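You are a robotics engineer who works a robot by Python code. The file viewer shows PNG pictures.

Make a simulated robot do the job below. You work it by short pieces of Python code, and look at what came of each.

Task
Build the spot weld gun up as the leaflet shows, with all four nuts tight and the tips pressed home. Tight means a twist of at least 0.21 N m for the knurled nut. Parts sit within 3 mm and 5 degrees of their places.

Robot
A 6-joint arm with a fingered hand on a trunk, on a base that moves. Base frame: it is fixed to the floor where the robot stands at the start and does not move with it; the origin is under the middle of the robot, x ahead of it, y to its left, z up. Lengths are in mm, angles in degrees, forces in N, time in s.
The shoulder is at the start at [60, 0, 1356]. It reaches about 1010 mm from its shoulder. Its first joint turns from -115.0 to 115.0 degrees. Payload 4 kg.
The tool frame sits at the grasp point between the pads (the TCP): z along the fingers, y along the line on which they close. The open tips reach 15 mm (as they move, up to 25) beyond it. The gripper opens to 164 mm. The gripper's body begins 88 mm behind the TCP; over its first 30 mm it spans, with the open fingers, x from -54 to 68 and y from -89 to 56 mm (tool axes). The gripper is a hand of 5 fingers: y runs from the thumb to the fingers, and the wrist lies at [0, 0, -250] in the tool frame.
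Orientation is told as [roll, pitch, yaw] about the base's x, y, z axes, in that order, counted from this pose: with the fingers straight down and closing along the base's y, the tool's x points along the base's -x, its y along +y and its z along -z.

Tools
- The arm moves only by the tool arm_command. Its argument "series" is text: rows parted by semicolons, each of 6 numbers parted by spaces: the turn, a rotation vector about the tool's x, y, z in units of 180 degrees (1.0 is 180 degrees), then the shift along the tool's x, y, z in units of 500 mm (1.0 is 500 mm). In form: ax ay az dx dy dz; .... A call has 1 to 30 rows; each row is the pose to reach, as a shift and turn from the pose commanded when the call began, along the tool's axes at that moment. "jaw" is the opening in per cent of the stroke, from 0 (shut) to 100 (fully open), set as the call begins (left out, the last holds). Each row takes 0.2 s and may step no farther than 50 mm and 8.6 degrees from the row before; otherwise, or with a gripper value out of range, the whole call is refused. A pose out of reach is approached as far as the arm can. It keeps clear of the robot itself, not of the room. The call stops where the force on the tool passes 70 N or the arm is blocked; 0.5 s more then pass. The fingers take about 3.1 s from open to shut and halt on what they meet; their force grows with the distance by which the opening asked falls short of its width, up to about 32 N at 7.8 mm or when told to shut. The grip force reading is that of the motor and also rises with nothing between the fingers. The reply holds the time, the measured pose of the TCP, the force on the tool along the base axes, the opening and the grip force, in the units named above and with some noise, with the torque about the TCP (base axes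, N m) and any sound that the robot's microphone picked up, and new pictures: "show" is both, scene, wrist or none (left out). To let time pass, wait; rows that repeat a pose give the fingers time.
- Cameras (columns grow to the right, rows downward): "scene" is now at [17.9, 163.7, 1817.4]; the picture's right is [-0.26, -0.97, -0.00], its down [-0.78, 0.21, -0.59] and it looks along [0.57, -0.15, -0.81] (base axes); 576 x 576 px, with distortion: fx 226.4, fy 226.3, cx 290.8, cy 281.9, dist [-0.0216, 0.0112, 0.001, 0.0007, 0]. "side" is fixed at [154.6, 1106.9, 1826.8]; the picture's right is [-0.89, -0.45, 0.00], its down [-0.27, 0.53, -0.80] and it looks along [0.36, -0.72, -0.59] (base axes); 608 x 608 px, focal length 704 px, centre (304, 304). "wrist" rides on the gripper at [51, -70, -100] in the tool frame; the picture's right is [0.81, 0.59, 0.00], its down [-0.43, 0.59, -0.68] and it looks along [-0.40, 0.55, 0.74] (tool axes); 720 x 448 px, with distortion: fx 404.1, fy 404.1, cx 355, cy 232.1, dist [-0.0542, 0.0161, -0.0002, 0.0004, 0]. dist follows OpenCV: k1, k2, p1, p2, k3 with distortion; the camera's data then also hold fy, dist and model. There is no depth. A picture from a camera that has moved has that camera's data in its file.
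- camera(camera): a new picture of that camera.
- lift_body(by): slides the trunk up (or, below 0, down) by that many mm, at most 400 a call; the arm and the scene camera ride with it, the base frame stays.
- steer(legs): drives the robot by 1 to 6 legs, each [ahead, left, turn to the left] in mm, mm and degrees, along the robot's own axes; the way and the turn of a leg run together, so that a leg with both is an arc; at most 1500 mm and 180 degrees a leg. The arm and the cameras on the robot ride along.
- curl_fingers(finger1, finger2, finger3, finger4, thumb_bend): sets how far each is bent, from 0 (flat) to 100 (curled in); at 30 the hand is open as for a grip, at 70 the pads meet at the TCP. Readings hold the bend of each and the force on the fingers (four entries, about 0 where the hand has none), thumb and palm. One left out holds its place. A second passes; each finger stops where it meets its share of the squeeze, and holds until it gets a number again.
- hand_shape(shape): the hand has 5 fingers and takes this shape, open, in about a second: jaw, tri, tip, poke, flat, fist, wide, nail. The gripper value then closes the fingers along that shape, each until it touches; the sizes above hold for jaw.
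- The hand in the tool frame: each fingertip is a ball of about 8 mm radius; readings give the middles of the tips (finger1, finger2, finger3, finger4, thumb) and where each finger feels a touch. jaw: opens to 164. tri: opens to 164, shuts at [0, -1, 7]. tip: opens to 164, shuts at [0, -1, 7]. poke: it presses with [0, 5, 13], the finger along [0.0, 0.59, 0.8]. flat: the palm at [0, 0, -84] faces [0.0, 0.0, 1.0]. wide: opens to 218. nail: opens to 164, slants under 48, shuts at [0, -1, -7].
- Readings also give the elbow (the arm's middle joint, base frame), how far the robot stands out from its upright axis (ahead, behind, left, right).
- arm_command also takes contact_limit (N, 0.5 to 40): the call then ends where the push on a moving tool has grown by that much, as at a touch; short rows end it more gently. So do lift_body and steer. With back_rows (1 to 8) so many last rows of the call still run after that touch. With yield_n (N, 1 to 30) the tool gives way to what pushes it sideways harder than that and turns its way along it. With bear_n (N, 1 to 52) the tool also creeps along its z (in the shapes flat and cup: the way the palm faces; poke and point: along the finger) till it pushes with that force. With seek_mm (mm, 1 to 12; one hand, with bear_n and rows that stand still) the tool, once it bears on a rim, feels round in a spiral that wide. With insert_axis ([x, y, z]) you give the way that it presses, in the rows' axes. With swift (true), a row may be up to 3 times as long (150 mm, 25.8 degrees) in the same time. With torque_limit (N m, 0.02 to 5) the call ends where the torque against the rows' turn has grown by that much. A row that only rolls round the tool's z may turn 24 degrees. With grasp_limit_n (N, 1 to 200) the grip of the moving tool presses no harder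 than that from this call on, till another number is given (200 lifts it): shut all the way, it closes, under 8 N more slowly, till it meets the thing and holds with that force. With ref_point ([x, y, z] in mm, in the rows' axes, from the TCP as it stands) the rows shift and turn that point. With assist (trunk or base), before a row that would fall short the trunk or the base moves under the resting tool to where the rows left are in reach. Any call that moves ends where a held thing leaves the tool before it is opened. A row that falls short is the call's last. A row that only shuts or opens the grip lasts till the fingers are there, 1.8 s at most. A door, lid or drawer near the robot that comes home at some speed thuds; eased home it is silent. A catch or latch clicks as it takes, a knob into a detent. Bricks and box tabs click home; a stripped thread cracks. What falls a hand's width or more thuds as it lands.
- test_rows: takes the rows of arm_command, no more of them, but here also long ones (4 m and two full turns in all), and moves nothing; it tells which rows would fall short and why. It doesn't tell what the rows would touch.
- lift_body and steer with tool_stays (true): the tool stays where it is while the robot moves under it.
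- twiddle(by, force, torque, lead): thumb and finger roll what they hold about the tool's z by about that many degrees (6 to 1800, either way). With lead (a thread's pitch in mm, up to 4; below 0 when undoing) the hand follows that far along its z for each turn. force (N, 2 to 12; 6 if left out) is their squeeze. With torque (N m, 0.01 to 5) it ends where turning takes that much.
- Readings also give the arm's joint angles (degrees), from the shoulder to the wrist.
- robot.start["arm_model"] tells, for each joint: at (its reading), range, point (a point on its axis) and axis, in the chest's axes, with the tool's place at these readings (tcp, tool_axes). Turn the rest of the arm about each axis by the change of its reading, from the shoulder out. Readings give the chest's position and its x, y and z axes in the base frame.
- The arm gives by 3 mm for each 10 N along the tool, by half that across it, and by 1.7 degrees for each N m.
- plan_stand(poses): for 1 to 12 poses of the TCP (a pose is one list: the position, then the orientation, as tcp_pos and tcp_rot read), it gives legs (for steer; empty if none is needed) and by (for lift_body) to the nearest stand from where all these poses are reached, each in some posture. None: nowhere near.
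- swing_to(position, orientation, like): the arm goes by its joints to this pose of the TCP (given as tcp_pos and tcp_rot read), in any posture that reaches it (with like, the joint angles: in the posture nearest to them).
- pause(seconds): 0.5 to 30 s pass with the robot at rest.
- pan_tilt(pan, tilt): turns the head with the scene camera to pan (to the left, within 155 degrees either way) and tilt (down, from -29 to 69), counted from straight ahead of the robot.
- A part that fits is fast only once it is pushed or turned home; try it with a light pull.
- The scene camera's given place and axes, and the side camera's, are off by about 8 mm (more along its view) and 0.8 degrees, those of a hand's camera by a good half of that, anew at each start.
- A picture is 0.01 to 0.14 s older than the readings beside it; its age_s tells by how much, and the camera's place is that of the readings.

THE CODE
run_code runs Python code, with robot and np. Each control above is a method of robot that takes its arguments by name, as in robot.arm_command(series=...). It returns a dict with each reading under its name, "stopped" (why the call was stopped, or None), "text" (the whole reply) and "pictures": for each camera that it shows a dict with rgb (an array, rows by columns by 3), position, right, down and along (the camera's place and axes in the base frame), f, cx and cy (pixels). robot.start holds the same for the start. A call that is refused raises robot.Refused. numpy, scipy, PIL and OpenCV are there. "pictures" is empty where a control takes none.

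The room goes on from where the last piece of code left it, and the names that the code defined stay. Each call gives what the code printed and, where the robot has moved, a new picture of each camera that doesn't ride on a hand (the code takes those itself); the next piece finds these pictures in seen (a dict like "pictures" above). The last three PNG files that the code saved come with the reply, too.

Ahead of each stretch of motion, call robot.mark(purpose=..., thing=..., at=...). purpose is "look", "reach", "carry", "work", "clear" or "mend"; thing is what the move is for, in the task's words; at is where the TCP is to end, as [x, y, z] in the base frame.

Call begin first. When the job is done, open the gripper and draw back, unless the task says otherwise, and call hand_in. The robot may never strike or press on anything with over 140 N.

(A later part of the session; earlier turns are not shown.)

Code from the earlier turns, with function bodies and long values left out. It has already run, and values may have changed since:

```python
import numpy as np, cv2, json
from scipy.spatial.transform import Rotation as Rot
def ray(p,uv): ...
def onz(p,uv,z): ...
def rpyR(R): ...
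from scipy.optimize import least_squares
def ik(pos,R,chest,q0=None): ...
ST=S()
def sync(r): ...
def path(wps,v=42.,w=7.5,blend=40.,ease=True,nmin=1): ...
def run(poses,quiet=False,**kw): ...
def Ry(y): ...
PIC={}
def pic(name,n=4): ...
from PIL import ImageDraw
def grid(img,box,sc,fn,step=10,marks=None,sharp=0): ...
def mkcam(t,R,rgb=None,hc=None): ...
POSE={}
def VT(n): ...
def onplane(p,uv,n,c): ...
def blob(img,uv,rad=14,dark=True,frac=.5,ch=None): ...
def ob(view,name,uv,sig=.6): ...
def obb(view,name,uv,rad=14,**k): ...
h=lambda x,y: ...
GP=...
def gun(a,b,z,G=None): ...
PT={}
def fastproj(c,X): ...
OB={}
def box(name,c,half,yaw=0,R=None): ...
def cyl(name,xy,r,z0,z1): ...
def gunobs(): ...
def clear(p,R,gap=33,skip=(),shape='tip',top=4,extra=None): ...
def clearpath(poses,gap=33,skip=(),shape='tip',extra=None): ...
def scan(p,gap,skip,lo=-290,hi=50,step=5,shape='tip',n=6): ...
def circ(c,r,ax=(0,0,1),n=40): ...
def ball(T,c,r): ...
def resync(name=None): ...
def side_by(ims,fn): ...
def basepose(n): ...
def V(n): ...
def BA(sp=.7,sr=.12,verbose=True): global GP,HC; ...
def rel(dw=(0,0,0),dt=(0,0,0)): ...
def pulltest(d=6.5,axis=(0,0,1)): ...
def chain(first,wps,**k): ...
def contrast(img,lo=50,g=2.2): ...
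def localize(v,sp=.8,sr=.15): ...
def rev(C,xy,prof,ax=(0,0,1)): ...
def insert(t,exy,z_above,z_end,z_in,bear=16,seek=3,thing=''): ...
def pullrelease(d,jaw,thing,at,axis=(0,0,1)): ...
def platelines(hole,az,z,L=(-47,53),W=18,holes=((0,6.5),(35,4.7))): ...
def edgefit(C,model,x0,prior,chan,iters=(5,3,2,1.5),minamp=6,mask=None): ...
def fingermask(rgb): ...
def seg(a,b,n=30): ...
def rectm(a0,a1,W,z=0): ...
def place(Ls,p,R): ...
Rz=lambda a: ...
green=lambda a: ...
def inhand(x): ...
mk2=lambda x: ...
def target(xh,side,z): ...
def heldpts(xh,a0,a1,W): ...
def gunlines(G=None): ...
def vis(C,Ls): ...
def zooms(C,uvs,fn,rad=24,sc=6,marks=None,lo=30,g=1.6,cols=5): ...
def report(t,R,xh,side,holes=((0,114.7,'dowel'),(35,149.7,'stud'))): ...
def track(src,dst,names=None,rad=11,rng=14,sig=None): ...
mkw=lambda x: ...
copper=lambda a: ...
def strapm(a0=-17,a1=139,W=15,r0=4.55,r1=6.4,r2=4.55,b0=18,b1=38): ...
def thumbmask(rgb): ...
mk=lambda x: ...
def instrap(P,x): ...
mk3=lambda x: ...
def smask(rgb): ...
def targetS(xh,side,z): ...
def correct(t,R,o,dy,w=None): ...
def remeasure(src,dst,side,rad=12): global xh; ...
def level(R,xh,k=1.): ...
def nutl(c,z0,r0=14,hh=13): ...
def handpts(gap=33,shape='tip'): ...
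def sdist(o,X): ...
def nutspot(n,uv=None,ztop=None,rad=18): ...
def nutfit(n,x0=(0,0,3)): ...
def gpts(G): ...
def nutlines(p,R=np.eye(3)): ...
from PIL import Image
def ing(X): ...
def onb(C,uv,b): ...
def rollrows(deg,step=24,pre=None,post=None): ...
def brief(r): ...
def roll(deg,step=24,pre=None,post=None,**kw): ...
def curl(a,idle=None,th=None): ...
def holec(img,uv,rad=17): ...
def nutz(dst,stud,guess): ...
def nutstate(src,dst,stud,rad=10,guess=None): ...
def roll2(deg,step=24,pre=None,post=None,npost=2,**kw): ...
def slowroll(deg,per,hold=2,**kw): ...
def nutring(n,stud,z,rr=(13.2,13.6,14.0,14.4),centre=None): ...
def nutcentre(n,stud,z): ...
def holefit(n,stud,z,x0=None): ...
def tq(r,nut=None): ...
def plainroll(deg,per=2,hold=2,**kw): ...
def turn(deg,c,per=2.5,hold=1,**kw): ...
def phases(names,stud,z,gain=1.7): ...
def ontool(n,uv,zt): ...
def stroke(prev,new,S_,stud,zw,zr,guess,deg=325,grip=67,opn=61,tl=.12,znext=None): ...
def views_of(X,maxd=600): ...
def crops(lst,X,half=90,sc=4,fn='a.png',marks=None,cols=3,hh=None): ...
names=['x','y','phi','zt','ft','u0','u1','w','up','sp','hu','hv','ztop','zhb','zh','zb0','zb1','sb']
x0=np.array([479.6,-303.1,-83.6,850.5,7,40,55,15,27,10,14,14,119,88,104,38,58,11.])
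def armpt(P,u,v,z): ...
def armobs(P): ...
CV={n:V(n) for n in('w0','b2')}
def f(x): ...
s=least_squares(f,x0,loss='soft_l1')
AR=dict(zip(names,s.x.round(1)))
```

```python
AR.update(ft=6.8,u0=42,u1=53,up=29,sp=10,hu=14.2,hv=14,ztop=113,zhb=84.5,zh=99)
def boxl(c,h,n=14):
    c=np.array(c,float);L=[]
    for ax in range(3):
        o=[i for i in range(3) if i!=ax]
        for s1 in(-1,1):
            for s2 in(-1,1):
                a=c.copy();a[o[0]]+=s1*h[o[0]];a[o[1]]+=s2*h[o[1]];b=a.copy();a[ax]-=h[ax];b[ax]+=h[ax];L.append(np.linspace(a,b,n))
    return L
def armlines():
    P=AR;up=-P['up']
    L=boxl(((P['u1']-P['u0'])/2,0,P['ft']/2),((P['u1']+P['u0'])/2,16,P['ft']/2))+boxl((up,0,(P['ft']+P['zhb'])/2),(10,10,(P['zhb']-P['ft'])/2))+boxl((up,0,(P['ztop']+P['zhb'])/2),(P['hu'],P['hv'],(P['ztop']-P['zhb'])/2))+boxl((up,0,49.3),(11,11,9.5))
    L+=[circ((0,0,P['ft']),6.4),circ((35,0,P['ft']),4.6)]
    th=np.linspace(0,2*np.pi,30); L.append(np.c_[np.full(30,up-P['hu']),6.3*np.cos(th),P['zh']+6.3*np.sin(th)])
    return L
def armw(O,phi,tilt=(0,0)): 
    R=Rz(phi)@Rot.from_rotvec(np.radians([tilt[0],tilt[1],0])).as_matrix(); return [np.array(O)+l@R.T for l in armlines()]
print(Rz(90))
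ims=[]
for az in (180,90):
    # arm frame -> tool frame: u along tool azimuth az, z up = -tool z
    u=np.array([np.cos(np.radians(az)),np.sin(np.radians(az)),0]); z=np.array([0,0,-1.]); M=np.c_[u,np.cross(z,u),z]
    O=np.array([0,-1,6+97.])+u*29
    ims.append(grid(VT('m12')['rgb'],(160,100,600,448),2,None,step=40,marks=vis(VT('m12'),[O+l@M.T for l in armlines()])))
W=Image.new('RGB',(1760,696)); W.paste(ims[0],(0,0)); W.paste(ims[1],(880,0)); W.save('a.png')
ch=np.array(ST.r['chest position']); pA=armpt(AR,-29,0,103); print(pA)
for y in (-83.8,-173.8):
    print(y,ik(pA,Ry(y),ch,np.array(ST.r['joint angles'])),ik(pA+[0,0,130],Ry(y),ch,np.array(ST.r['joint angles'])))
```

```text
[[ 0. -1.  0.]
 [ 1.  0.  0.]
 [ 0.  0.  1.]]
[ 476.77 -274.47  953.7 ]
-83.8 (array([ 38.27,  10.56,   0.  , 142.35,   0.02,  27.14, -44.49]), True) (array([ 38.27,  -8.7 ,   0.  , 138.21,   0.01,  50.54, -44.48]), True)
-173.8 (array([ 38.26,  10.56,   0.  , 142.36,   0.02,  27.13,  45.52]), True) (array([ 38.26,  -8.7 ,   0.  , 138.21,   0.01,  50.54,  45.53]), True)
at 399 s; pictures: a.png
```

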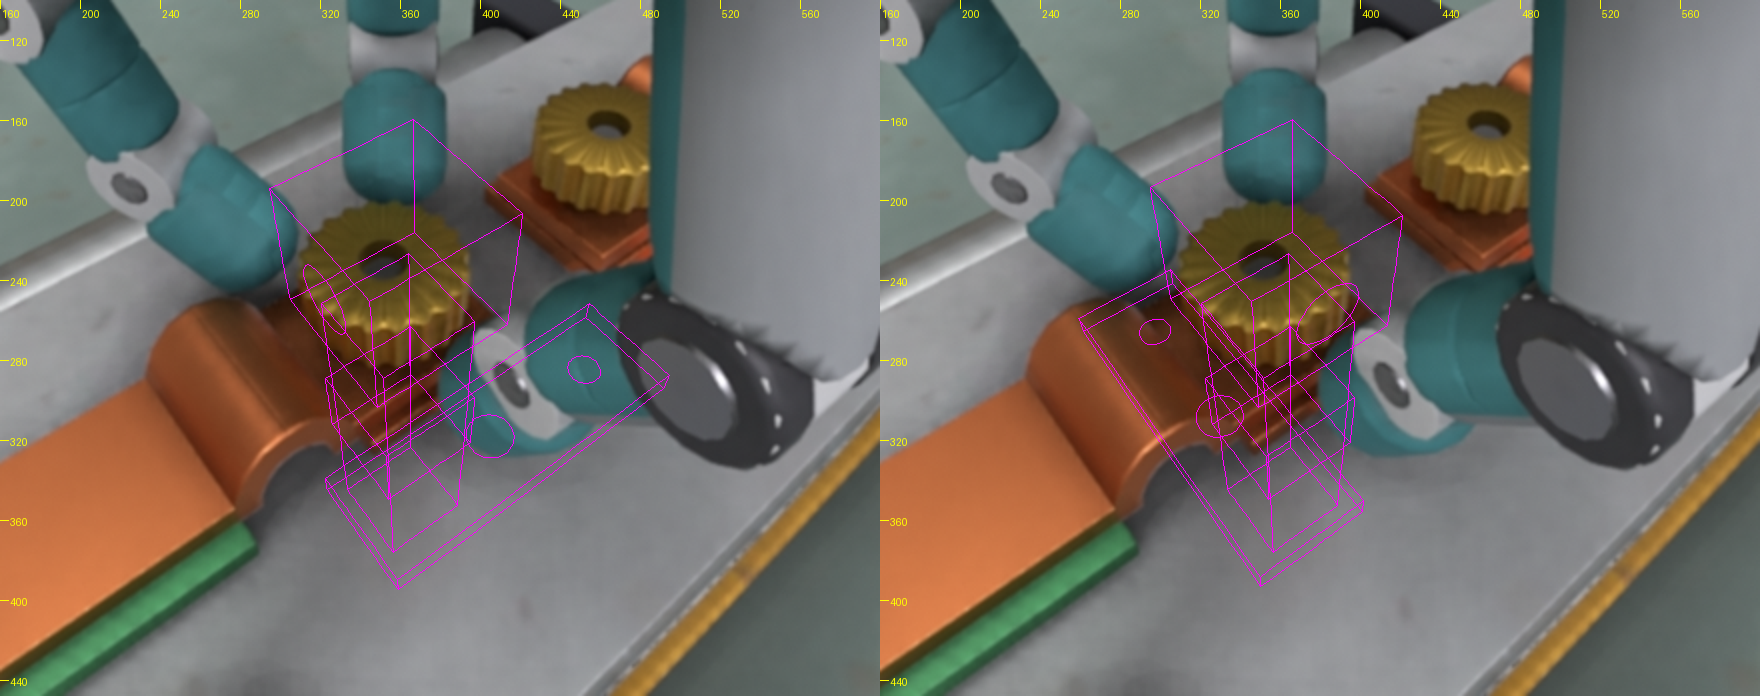

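```python
for k in ('armR','armRfoot'): OB.pop(k,None)
box('armR',armpt(AR,-29,0,56.5),(14.5,14.5,56.5),AR['phi']); box('armRfoot',armpt(AR,5.5,0,3.5),(47.5,16,3.5),AR['phi'])
sync(ST.r); p0=ST.p.copy()
first=[(p0+[0,0,1],Ry(-134)),(p0+[0,0,8],Ry(-130)),(p0+[0,-2,30],Ry(-130))]
RA=Ry(-173.8); pA=armpt(AR,-29,0,99)+[0,0,6.2]
pH=pA+[0,0,38]
ps=chain(first,[(p0+[-8,-25,65],Ry(-134)),(pH+[12,30,22],Ry(-171)),(pH,RA)],v=42,w=8,blend=40)
print(len(ps),clearpath(ps,56,['nutiL','studiL']))
robot.mark(purpose='reach',thing='red arm',at=pA.tolist())
r=run(ps,jaw=34,quiet=True); brief(r)
pic('n1'); C=V('n1')
grid(C['rgb'],(0,0,720,448),2,'a.png',step=40,marks=vis(C,armw((AR['x'],AR['y'],AR['zt']),AR['phi'])))
```

```text
14 [(-9.3, 'nutiR', 'f3', 0), (0.1, 'studiR', 'f3', 0), (1.6, 'strapR', 'f3', 0), (4.7, 'bumpL', 'th', 0), (6.5, 'padR', 'f3', 0)]
t 402.6 | stop None | pos [477.4, -268.6, 990.2] rot [-0.3, 0.1, -174.5] j6 46.4 | F [1.0, 0.2, -0.6] T [-0.02, 0.02, 0.05] | gap 55.3 bend [8.0, 56.0, 57.0, 0.0, 56.0] ff [0.0, 0.0, 0.2, 0.0, 0.1, 0.1] |
at 403 s; pictures: scene, side, a.png
```

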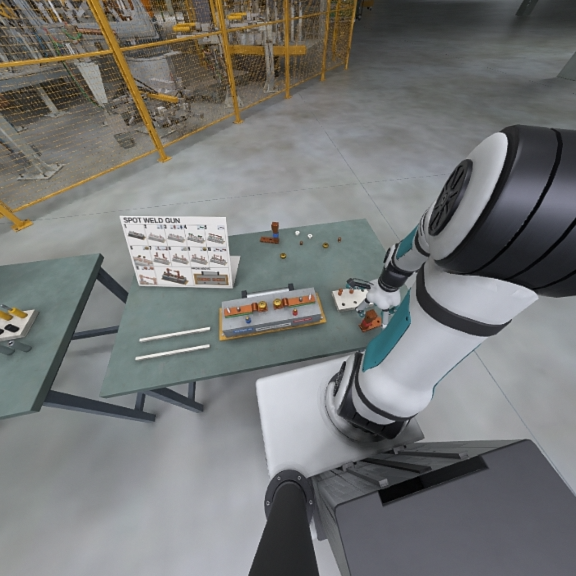

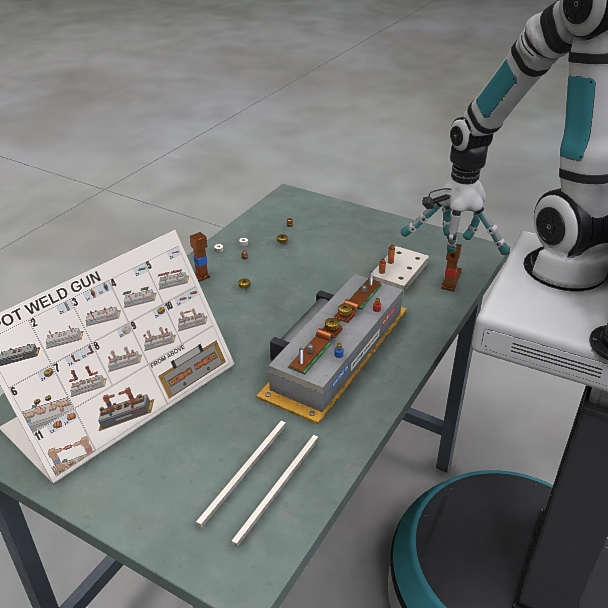

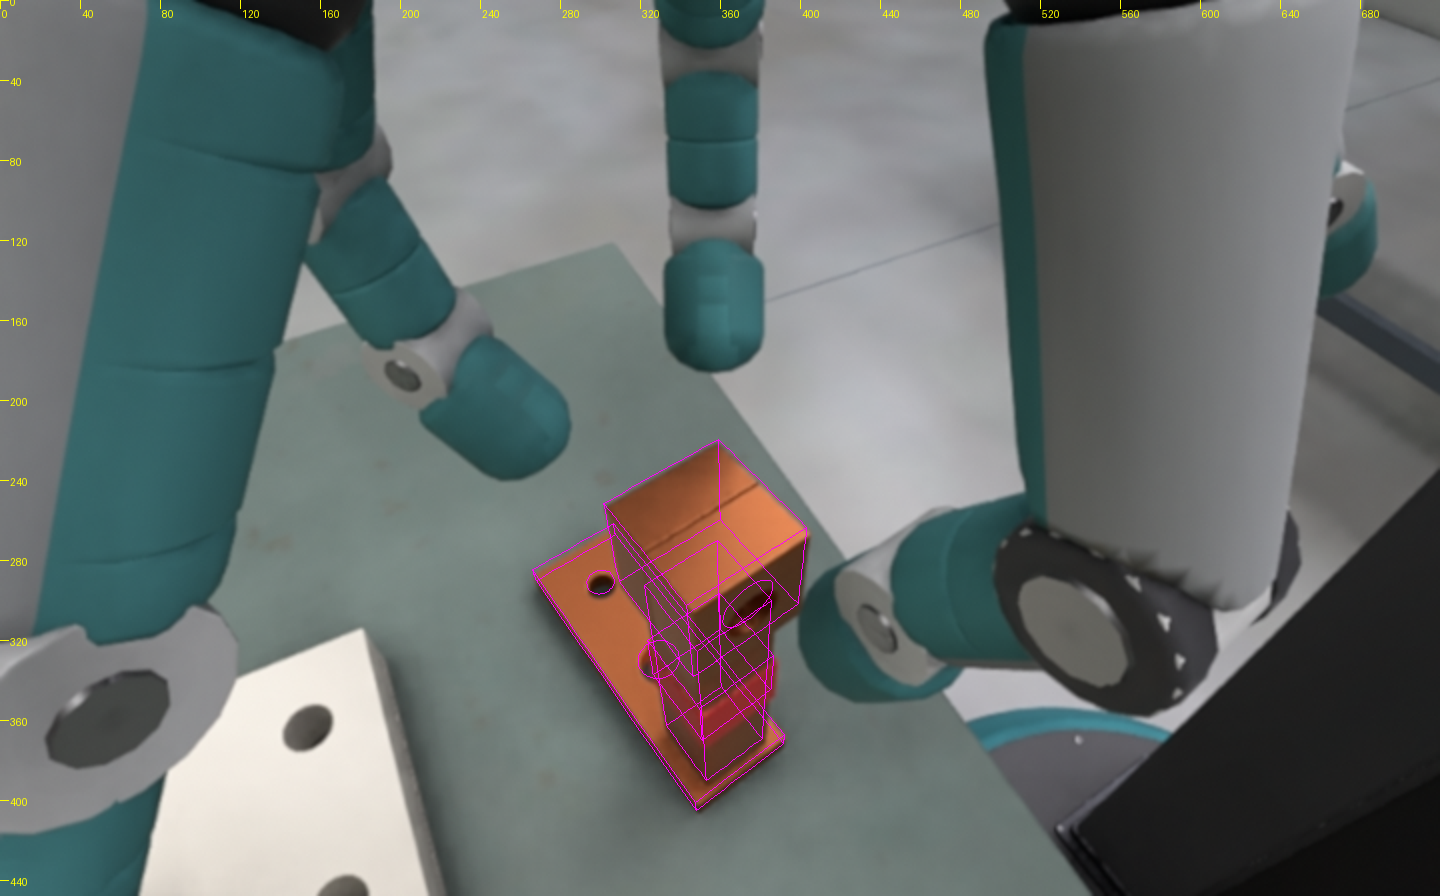

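```python
C=V('n1')
a=grid(C['rgb'],(255,210,415,415),5,None,step=10,sharp=1); b=grid(np.clip(C['rgb']*1.8,0,255).astype(np.uint8),(255,210,415,415),5,None,step=10,sharp=1)
W=Image.new('RGB',(1600,1025)); W.paste(a,(0,0)); W.paste(b,(800,0)); W.save('a.png')
```

```text
at 403 s; pictures: a.png
```

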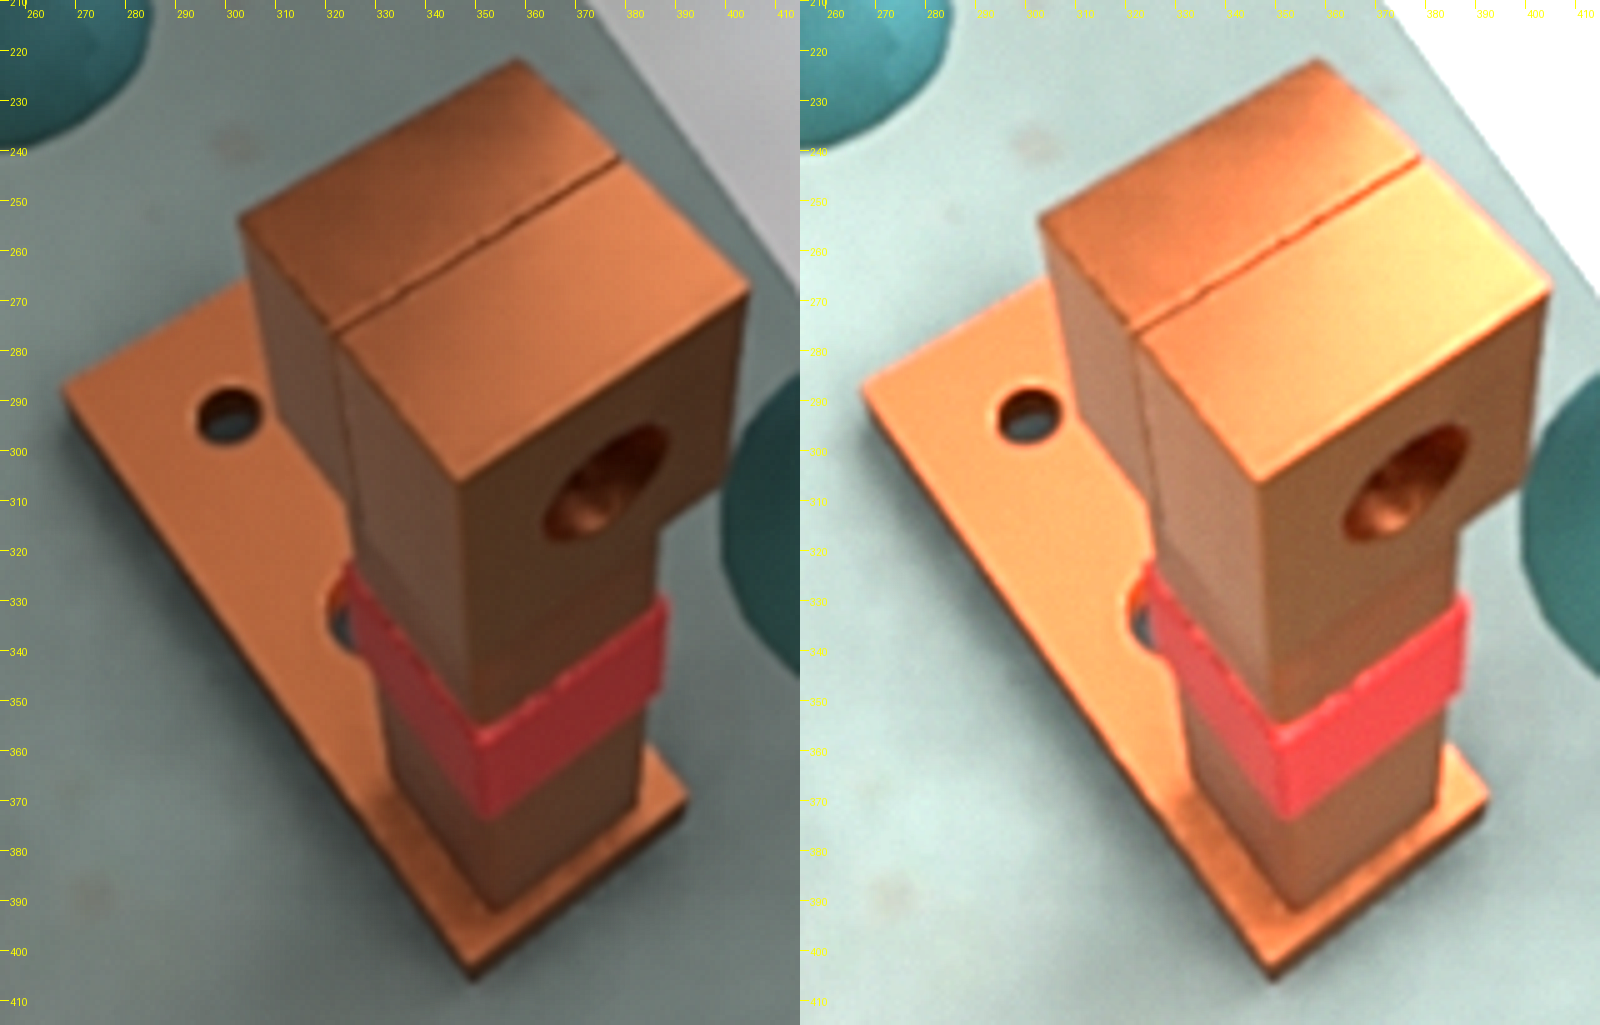

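```python
def armobs2(P):
    up,hu,hv=-P['up'],P['hu'],P['hv']
    return [('n1',q,uv) for q,uv in [((up-hu,hv,P['ztop']),(346.6,306.4)),((up+hu,hv,P['ztop']),(302.4,253.4)),((up+hu,-hv,P['ztop']),(358.6,221.2)),((up-hu,-hv,P['ztop']),(405.4,267)),
      ((up+hu,hv,P['zhb']),(310.6,294)),((up-hu,-hv,P['zhb']),(399.8,307)),((up-hu,0,P['zh']),(376.2,306.8)),((P['u1'],P['w'],P['ft']),(267,288)),((-P['u0'],P['w'],P['ft']),(349.4,403)),((-P['u0'],-P['w'],P['ft']),(393.2,369)),
      ((-P['u0'],P['w'],0),(349.4,407)),((-P['u0'],-P['w'],0),(392.2,373)),((35,0,P['ft']),(300.8,293.2)),((up-P['sp'],P['sp'],P['ft']),(354.4,392.6)),((up-P['sp'],-P['sp'],P['ft']),(382.6,371.2)),((up+P['sp'],P['sp'],P['ft']),(333.4,365)),
      ((up-P['sb'],P['sb'],P['zb1']),(351.4,357.6)),((up-P['sb'],P['sb'],P['zb0']),(352.4,374.4))]]
t0,R0=basepose('n1'); x0=np.r_[[AR[k] for k in names],np.zeros(6)]
def f(x):
    P=dict(zip(names,x)); CV['n1']=mkcam(t0+x[-6:-3],Rot.from_rotvec(np.radians(x[-3:])).as_matrix()@R0)
    return np.r_[np.concatenate([(fastproj(CV[n],armpt(P,*q)[None])[0]-uv)/(.4 if n=='n1' else .7) for n,q,uv in armobs(P)+armobs2(P)]),(x[3]-850.5)/.5,x[-6:-3]/.8,x[-3:]/.15]
s=least_squares(f,x0,loss='soft_l1'); AR=dict(zip(names,[round(float(v),2) for v in s.x])); print(AR,s.x[-6:]); print((f(s.x)[:-7].reshape(-1,2)[-18:]*.4).round(1).tolist())
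POSE['n1']=(t0+s.x[-6:-3],Rot.from_rotvec(np.radians(s.x[-3:])).as_matrix()@R0); C=V('n1'); print(POSE['n1'][0],rpyR(POSE['n1'][1]))
# socket size
def onplane(C,uv,X0,nrm):
    o,d=ray(C,uv); return o+d*((X0-o)@nrm)/(d@nrm)
U_=armpt(AR,1,0,0)-armpt(AR,0,0,0); Xs=armpt(AR,-AR['up']-AR['hu'],0,AR['zh'])
print([np.linalg.norm(onplane(C,uv,Xs,U_)-Xs).round(1) for uv in[(363.4,313.5),(389,299),(385,294.7),(368,318.6),(372,301.5),(381,311.5)]])
Xs=armpt(AR,35,0,AR['ft']); print([np.linalg.norm(onz(C,uv,Xs[2])-Xs).round(1) for uv in[(294,293.5),(307.6,292.6),(301,287.2),(300.5,299.2)]])
Xs=armpt(AR,0,0,AR['ft']); print([np.linalg.norm(onz(C,uv,Xs[2])-Xs).round(1) for uv in[(320,333),(323,324),(324,340)]])
```

```text
{'x': 480.06, 'y': -303.2, 'phi': -83.48, 'zt': 850.72, 'ft': 6.73, 'u0': 41.66, 'u1': 52.5, 'w': 15.84, 'up': 28.84, 'sp': 10.19, 'hu': 14.71, 'hv': 13.72, 'ztop': 113.4, 'zhb': 83.68, 'zh': 98.41, 'zb0': 38.67, 'zb1': 58.86, 'sb': 11.18} [-0.25 -1.32  0.55  0.03 -0.11 -0.08]
[[-0.1, -0.0], [0.2, 0.1], [0.1, 0.1], [-0.2, 0.2], [-0.0, -0.3], [0.6, -0.3], [0.1, -0.1], [0.0, -0.2], [-0.4, 0.2], [-0.3, -0.1], [0.0, 0.0], [0.2, 0.2], [-0.1, 0.1], [0.0, 0.4], [-0.0, 0.0], [0.4, -0.0], [-0.2, 0.0], [0.0, -0.3]]
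[ 477.   -270.84  990.98] [  -0.3     0.23 -174.57]
[np.float64(6.6), np.float64(6.6), np.float64(6.4), np.float64(6.4), np.float64(6.7), np.float64(7.2)]
[np.float64(4.4), np.float64(4.6), np.float64(4.8), np.float64(4.5)]
[np.float64(6.3), np.float64(7.3), np.float64(6.4)]
at 403 s; pictures: none, as the robot has not moved
```

```python
RA=Ry(AR['phi']-90); pA=armpt(AR,-AR['up']+3.3,0,AR['zh'])+[0,0,6.5]
ST.p,ST.R=POSE['n1'][0].copy(),POSE['n1'][1]
ps=path([(pA+[0,0,22],RA),(pA,RA)],v=12,w=3,blend=10); print(clearpath(ps,55,['armR']))
r=run(ps,quiet=True); brief(r)
pic('n2'); C=V('n2')
grid(C['rgb'],(200,130,520,448),3,'a.png',step=40,marks=vis(C,armw((AR['x'],AR['y'],AR['zt']),AR['phi'])))
```

```text
[(64.3, 'shS2', 'f1', 4), (66.8, 'shS', 'f1', 4), (68.1, 'shL2', 'f1', 4), (68.5, 'shL', 'f1', 4)]
t 404.1 | stop None | pos [474.9, -278.8, 957.2] rot [0.2, -0.1, -173.6] j6 45.2 | F [0.0, -0.2, -0.1] T [0.0, 0.02, -0.01] | gap 55.3 bend [8.0, 56.0, 57.0, 0.0, 56.0] ff [0.0, 0.0, 0.0, 0.1, 0.0, 0.1] |
at 404 s; pictures: scene, side, a.png
```

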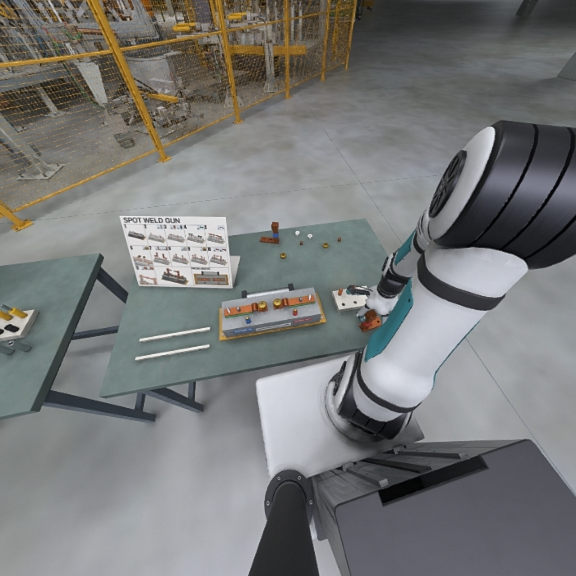

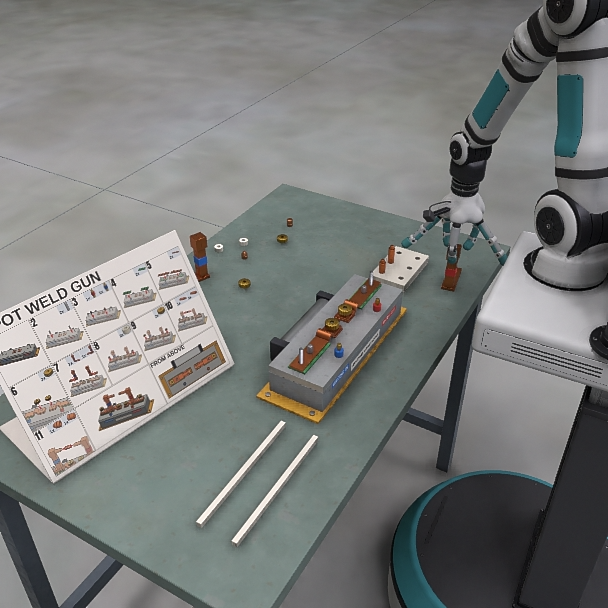

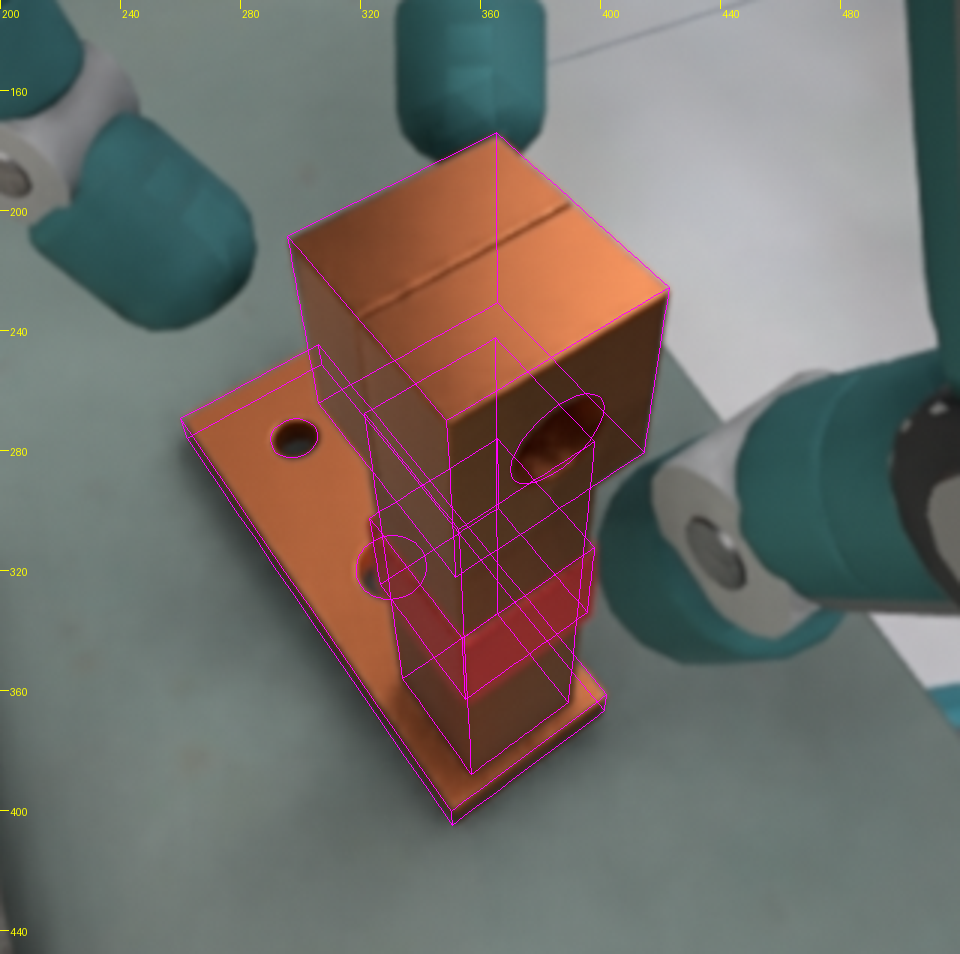

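```python
t,R=basepose('n2'); print(t,pA); ST.p=t.copy()
r=run([(pA,ST.R)]*9,jaw=0,grasp_limit_n=200,quiet=True); brief(r); print(r['fingertips'],r['touch'])
pic('n3'); C=V('n3')
grid(C['rgb'],(200,130,520,448),3,'a.png',step=40,marks=vis(C,armw((AR['x'],AR['y'],AR['zt']),AR['phi'])))
```

```text
[ 475.1  -279.27  957.26] [ 477.16 -277.83  955.63]
t 407.0 | stop None | pos [477.4, -276.6, 955.7] rot [0.4, 0.0, -173.5] j6 46.2 | F [-0.21, -0.51, 0.22] T [-0.11, -0.02, 0.01] | gap 28.5 bend [26.0, 65.0, 65.0, 24.0, 63.0] ff [0.0, 13.4, 10.8, 0.1, 33.5, 0.0] | 
[[90.2, -29.0, 4.0], [9.0, 17.2, 4.7], [-8.8, 17.2, 5.0], [-92.3, -30.2, 4.2], [-0.1, -19.7, 4.5]] [None, [9.5, 11.8, 4.9], [-8.8, 11.8, 4.4], None, [0.4, -17.5, 1.6]]
at 407 s; pictures: scene, side, a.png
```

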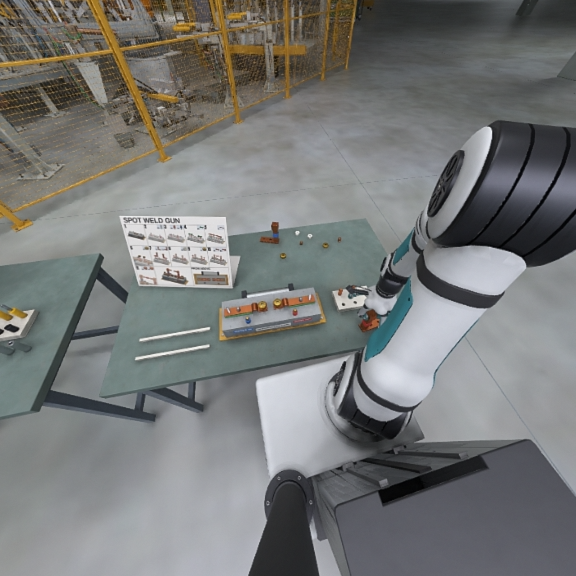

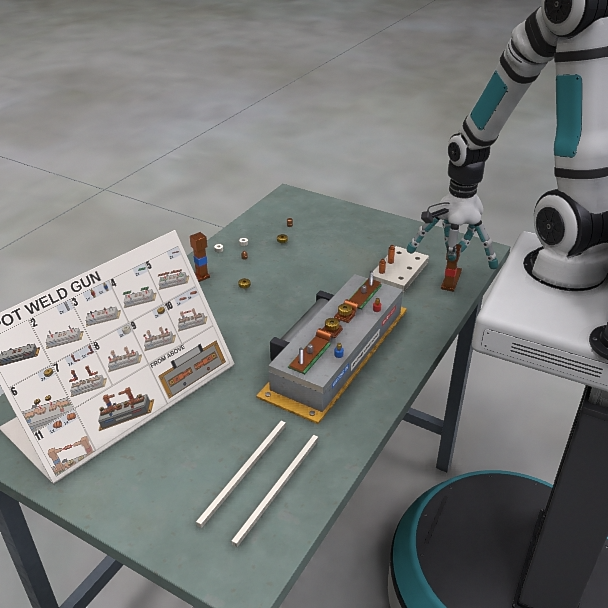

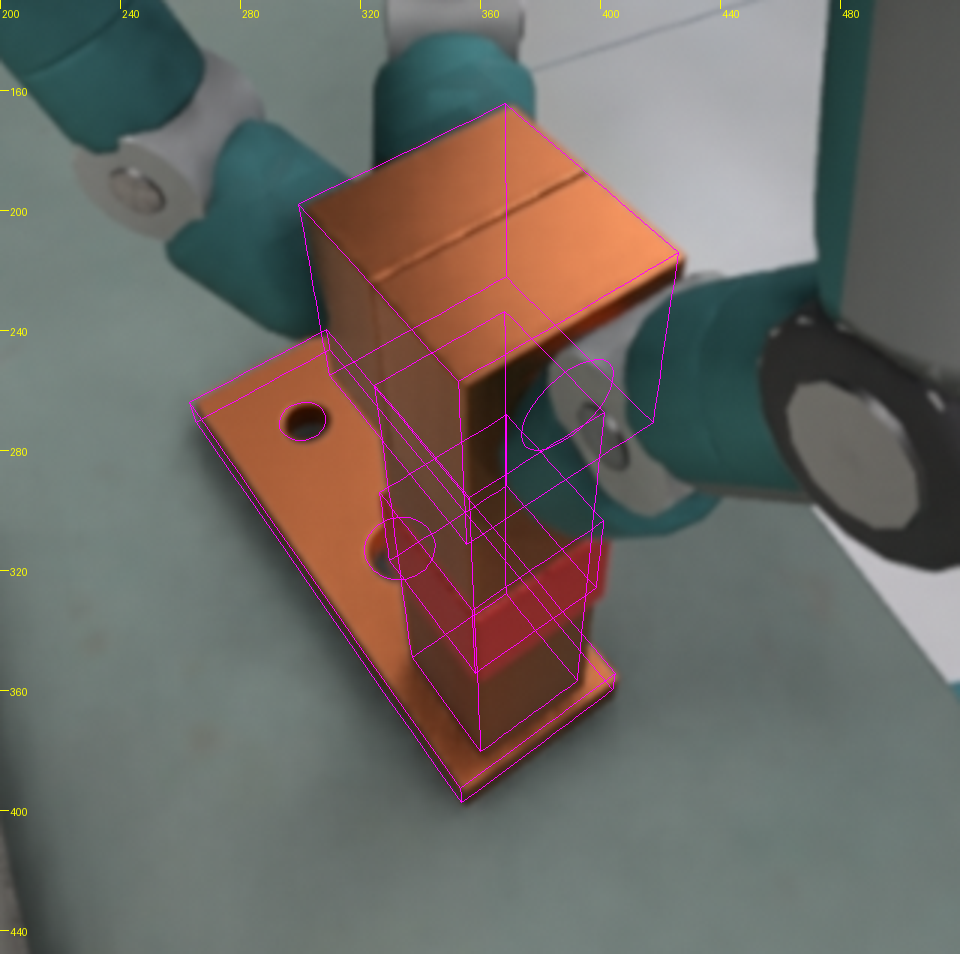

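```python
t,R=basepose('n3'); ST.p=t.copy(); ST.R=R
def armT(O,phi): return np.array(O,float),Rz(phi)
O0,A0=armT((AR['x'],AR['y'],AR['zt']),AR['phi'])
HO,HA=R.T@(O0-t),R.T@A0     # arm in the tool frame
def armtarget(side,z,HO,HA):
    D=PT['dowRtop' if side<0 else 'dowLtop']; S=PT['studR' if side<0 else 'studL']; d=(S-D)[:2]; phi=np.degrees(np.arctan2(d[1],d[0]))
    A=Rz(phi); Rt=A@HA.T; O=np.r_[S[:2]-35*d/np.linalg.norm(d),z]; return O-Rt@HO,Rt
pT,RT=armtarget(-1,972,HO,HA); print(pT,rpyR(RT))
heldA=np.array([[*(HO+HA@np.array([u,v,3.])),3.5] for u in np.linspace(-39,50,10) for v in(-13,0,13)])
ps=path([(ST.p+[2,4,60],ST.R),(np.array([520,-200,1092.]),Ry(-177)),(pT+[-8,-14,14],RT),(pT,RT)],v=38,w=6,blend=60)
cp=clearpath(ps,28,['armR','armRfoot','table'],extra=heldA); print(len(ps),cp)
robot.mark(purpose='carry',thing='red arm',at=(pT-[0,0,38]).tolist())
if cp[0][0]>3:
    r=run(ps,quiet=True); brief(r); pic('n4'); C=V('n4'); t,R=basepose('n4')
    grid(C['rgb'],(0,0,720,448),2,'a.png',step=40,marks=vis(C,gunlines()))
    grid(C['rgb'],(200,130,520,448),3,'b.png',step=40,marks=vis(VT('n4'),[HO+l@HA.T for l in armlines()]))
```

```text
[ 609.77  -29.32 1076.85] [  0.37  -0.01 176.69]
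11 [(3.6, 'studR', 'held', 10), (21.1, 'dowR', 'held', 10), (32.6, 'fitRg2', 'held', 10), (33.0, 'bumpR', 'held', 10), (47.4, 'fitRg', 'held', 9)]
t 410.6 | stop None | pos [610.1, -31.5, 1079.4] rot [0.1, -0.3, 176.8] j6 99.9 | F [0.9, 0.8, -7.6] T [-0.03, 0.0, -0.01] | gap 28.1 bend [27.0, 65.0, 65.0, 25.0, 63.0] ff [0.0, 17.9, 17.3, 0.0, 58.1, 0.0] |
at 411 s; pictures: scene, side, a.png, b.png
```

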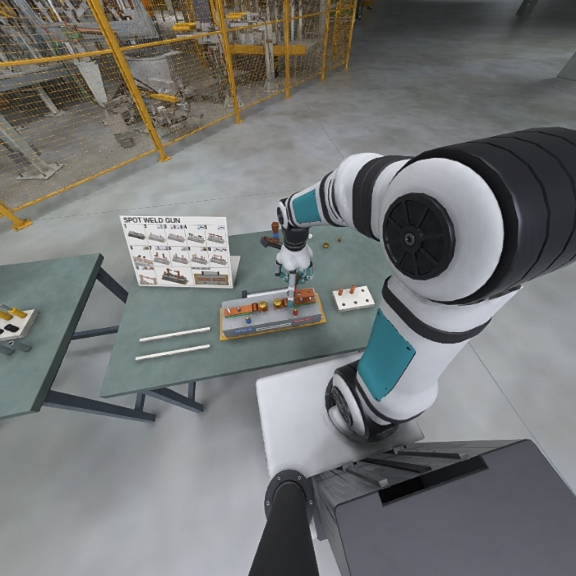

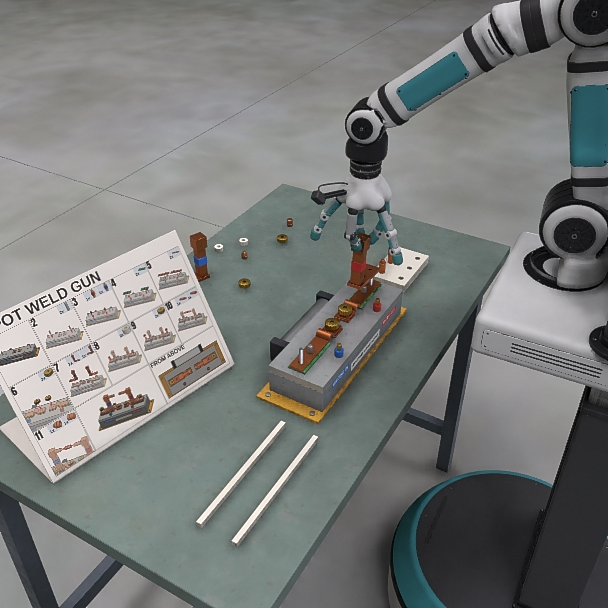

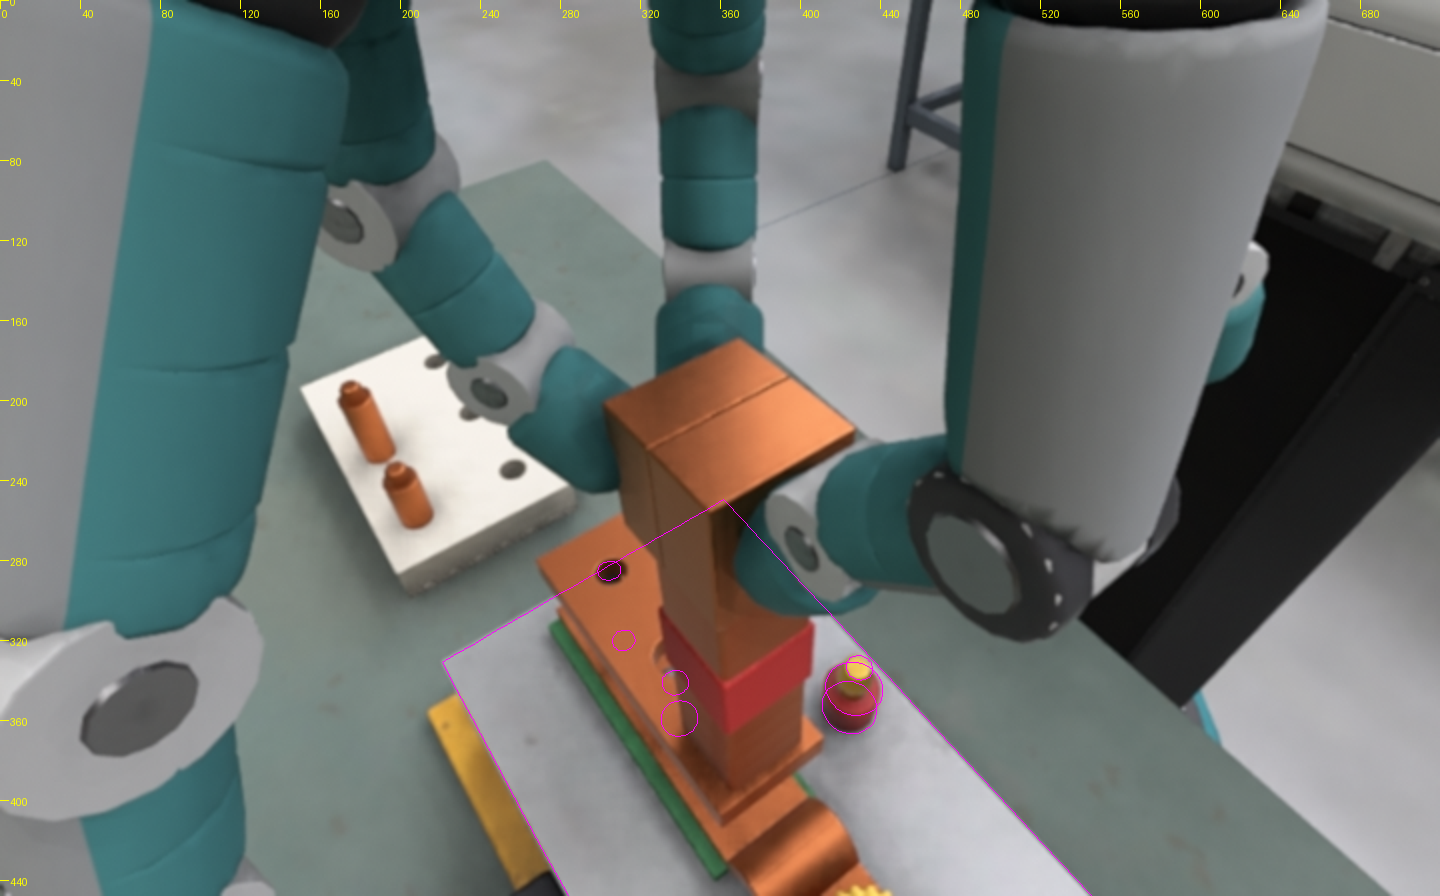

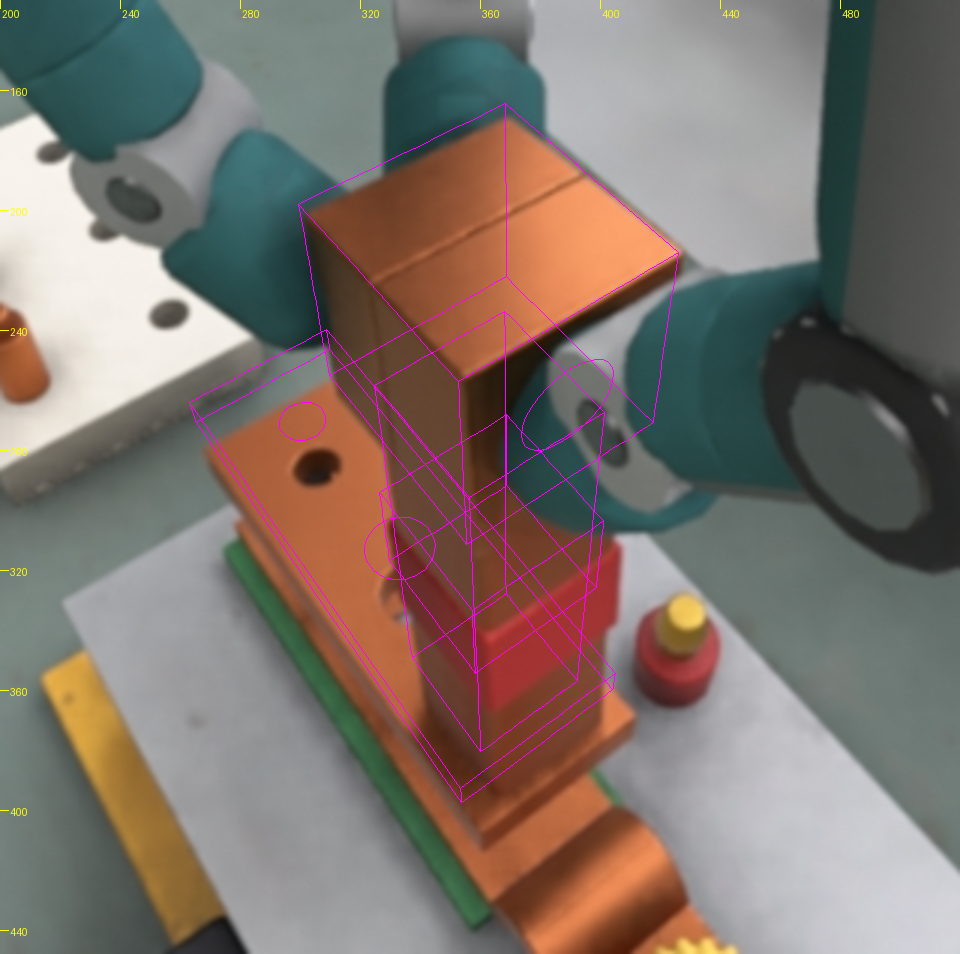

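```python
C=V('n4')
a=grid(C['rgb'],(260,160,440,420),4,None,step=10,sharp=1); b=grid(C['rgb'],(200,320,450,448),4,None,step=10,sharp=1); c=grid(C['rgb'],(140,160,300,305),3.4,None,step=10,sharp=1)
W=Image.new('RGB',(1730,1040)); W.paste(a,(0,0)); W.paste(b,(725,0)); W.paste(c,(725,520)); W.save('a.png')
for k in ['topBR','plBR','fitRedtop','holderBL','holderBR','shStop','shLtop','gpRa']: print(k,fastproj(C,PT[k][None])[0])
```

```text
topBR [221.07 331.06]
plBR [214.   355.63]
fitRedtop [429.76 333.39]
holderBL [198.82 287.21]
holderBR [150.86 193.13]
shStop [198.52 233.84]
shLtop [175.19 192.59]
gpRa [355.93 437.62]
at 411 s; pictures: a.png
```

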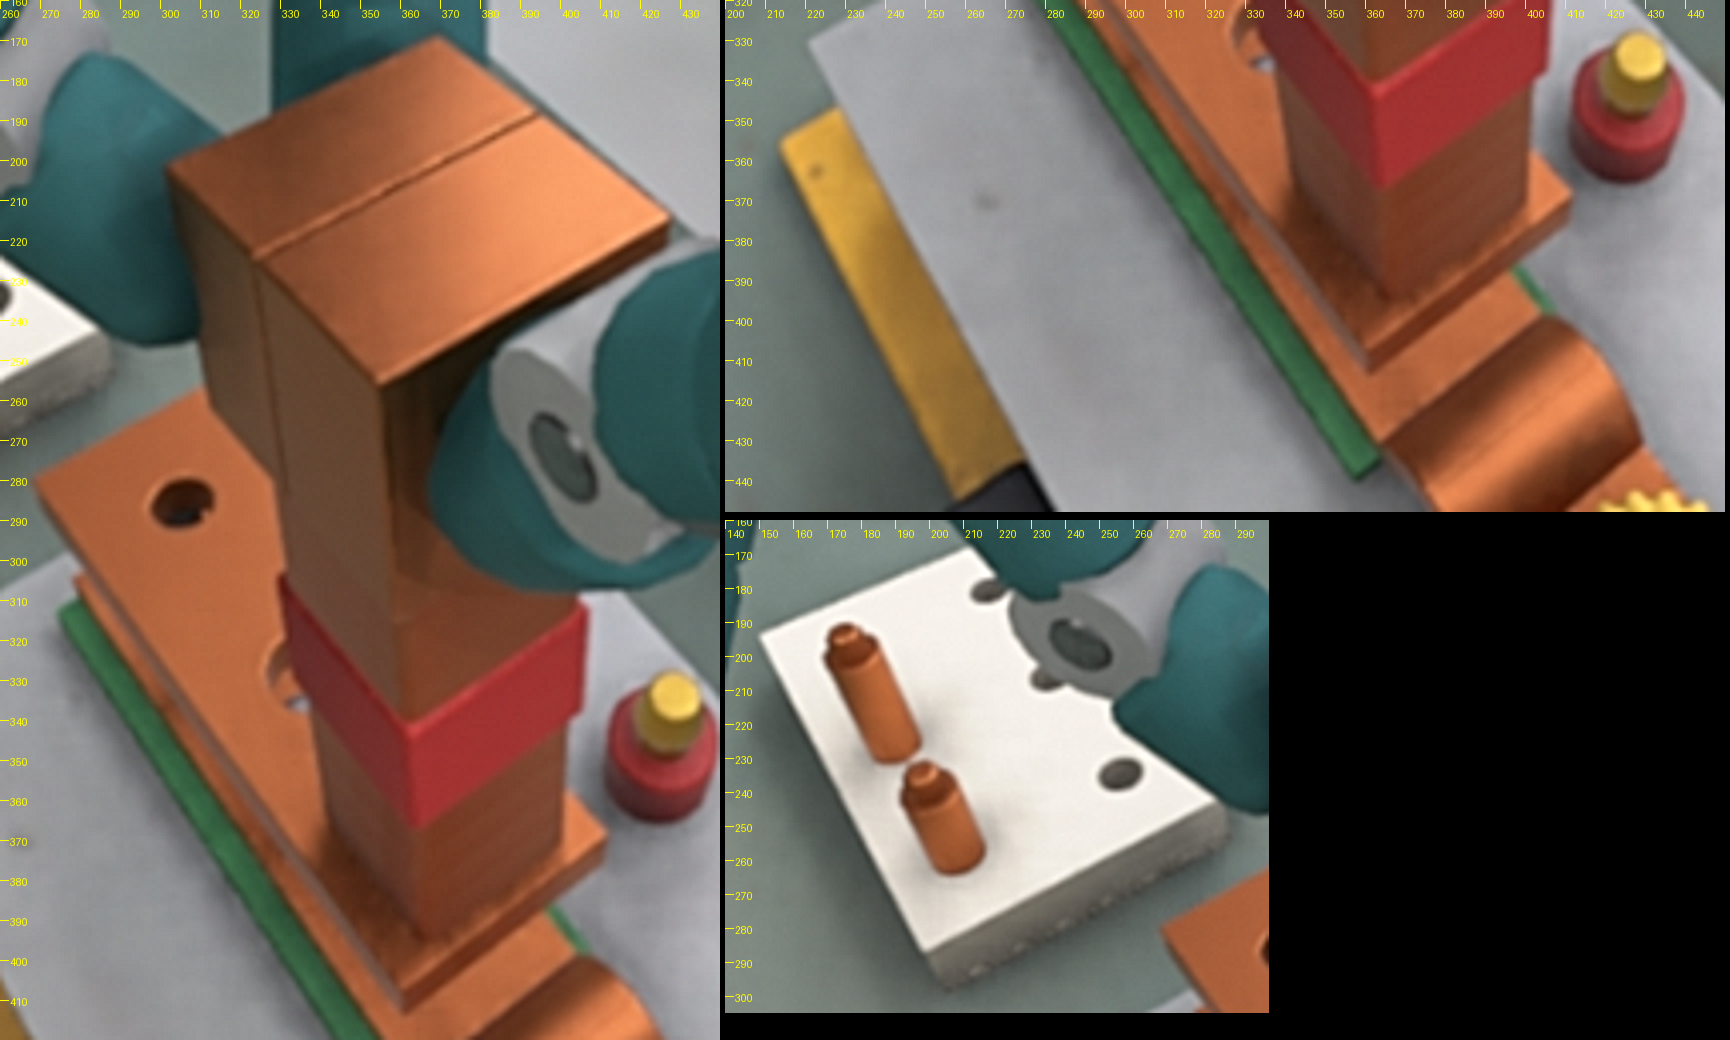

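```python
def armfeat():
    P=AR; up,hu,hv=-P['up'],P['hu'],P['hv']
    return dict(hn=(up-hu,hv,P['ztop']),hl=(up+hu,hv,P['ztop']),hf=(up+hu,-hv,P['ztop']),hr=(up-hu,-hv,P['ztop']),hbl=(up+hu,hv,P['zhb']),hbr=(up-hu,-hv,P['zhb']),sock=(up-hu,0,P['zh']),
       fl=(P['u1'],P['w'],P['ft']),fn=(-P['u0'],P['w'],P['ft']),fr=(-P['u0'],-P['w'],P['ft']),fnb=(-P['u0'],P['w'],0),frb=(-P['u0'],-P['w'],0),hole=(35,0,P['ft']),
       bt=(up-P['sb'],P['sb'],P['zb1']),bb=(up-P['sb'],P['sb'],P['zb0']),pn=(up-P['sp'],P['sp'],P['ft']))
AF={k:np.array(v,float) for k,v in armfeat().items()}; APK={}
def armfit(n,picks,HO,HA,prior=(3,3,3,5,5,5)):
    C=VT(n); APK[n]=picks; piv=np.array([-AR['up'],0,AR['zh']]); c0=HO+HA@piv
    X=np.array([AF[k] for k in picks])-piv; U=np.array(list(picks.values())); sg=np.array([.25 if k=='hole' else .45 for k in picks])[:,None]
    def ps(x): A=Rot.from_rotvec(np.radians(x[3:])).as_matrix()@HA; return c0+x[:3],A
    def f(x): c,A=ps(x); return np.r_[((fastproj(C,c+X@A.T)-U)/sg).ravel(),x/np.array(prior)]
    s=least_squares(f,np.zeros(6),loss='soft_l1',f_scale=2); c,A=ps(s.x)
    print(n,'change',s.x.round(2),'sd',np.sqrt(np.diag(np.linalg.inv(s.jac.T@s.jac))).round(2),'res',dict(zip(picks,(fastproj(C,c+X@A.T)-U).round(1).tolist()))); return c-A@piv,A
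def armreport(t,R,HO,HA,side):
    O=t+R@HO; A=R@HA; D=PT['dowRtop' if side<0 else 'dowLtop']; S=PT['studR' if side<0 else 'studL']
    b=O; s=O+A@[35,0,0]
    print('big hole off',(b-D)[:2].round(2),'z',b[2].round(1),'| small hole off',(s-S)[:2].round(2),'z',s[2].round(1),'| tilt (world x,y of its up)',np.degrees(A[:2,2]).round(2))
for k,uv in dict(topBR=(220.5,330.8),plBR=(213.5,355.8),fitRedtop=(428.8,334.2),holderBL=(198.5,286.8),holderBR=(149.7,193.5)).items(): ob('n4',k,uv,.4)
t,R=localize('n4')
HO1,HA1=armfit('n4',dict(hn=(355,256),hl=(301.2,201),hf=(369.8,168.5),hr=(428.2,214.2),hbl=(312.8,260.5),fl=(268.5,280.2),fn=(360.8,408.5),fr=(412,368),fnb=(361,414),frb=(410.8,374.2),hole=(305.5,285.8),bt=(362.2,342),bb=(363.8,367),pn=(365,394.5)),HO,HA)
armreport(t,R,HO1,HA1,-1)
pT,RT=armtarget(-1,971,HO1,HA1); print(pT,rpyR(RT),t)
```

```text
n4 corr [-0.27  0.1   0.39  0.08  0.04 -0.01] res {'topBR': [-0.1, 0.4], 'plBR': [-0.1, -0.1], 'fitRedtop': [0.1, -0.5], 'holderBL': [-0.3, 0.5], 'holderBR': [0.6, -0.4]}
  pose [ 609.45  -31.14 1079.59] [  0.    -0.27 176.8 ]
n4 change [-0.1  -1.35  0.53  3.96  1.23 -0.2 ] sd [0.13 0.17 0.25 0.07 0.07 0.1 ] res {'hn': [-0.2, -0.4], 'hl': [0.5, 0.1], 'hf': [0.1, 0.4], 'hr': [-0.3, -0.6], 'hbl': [0.0, 1.1], 'fl': [-0.6, -0.2], 'fn': [-0.6, -0.8], 'fr': [0.0, 0.3], 'fnb': [-0.2, -0.7], 'frb': [0.5, 0.2], 'hole': [-0.0, -0.2], 'bt': [-0.2, 0.3], 'bb': [0.1, 0.2], 'pn': [1.6, 1.4]}
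big hole off [1.87 6.92] z 972.3 | small hole off [2.08 7.06] z 969.7 | tilt (world x,y of its up) [-1.21 -4.26]
[ 609.96  -30.19 1076.64] [  4.33  -1.24 176.44] [ 609.45  -31.14 1079.59]
at 411 s; pictures: none, as the robot has not moved
```

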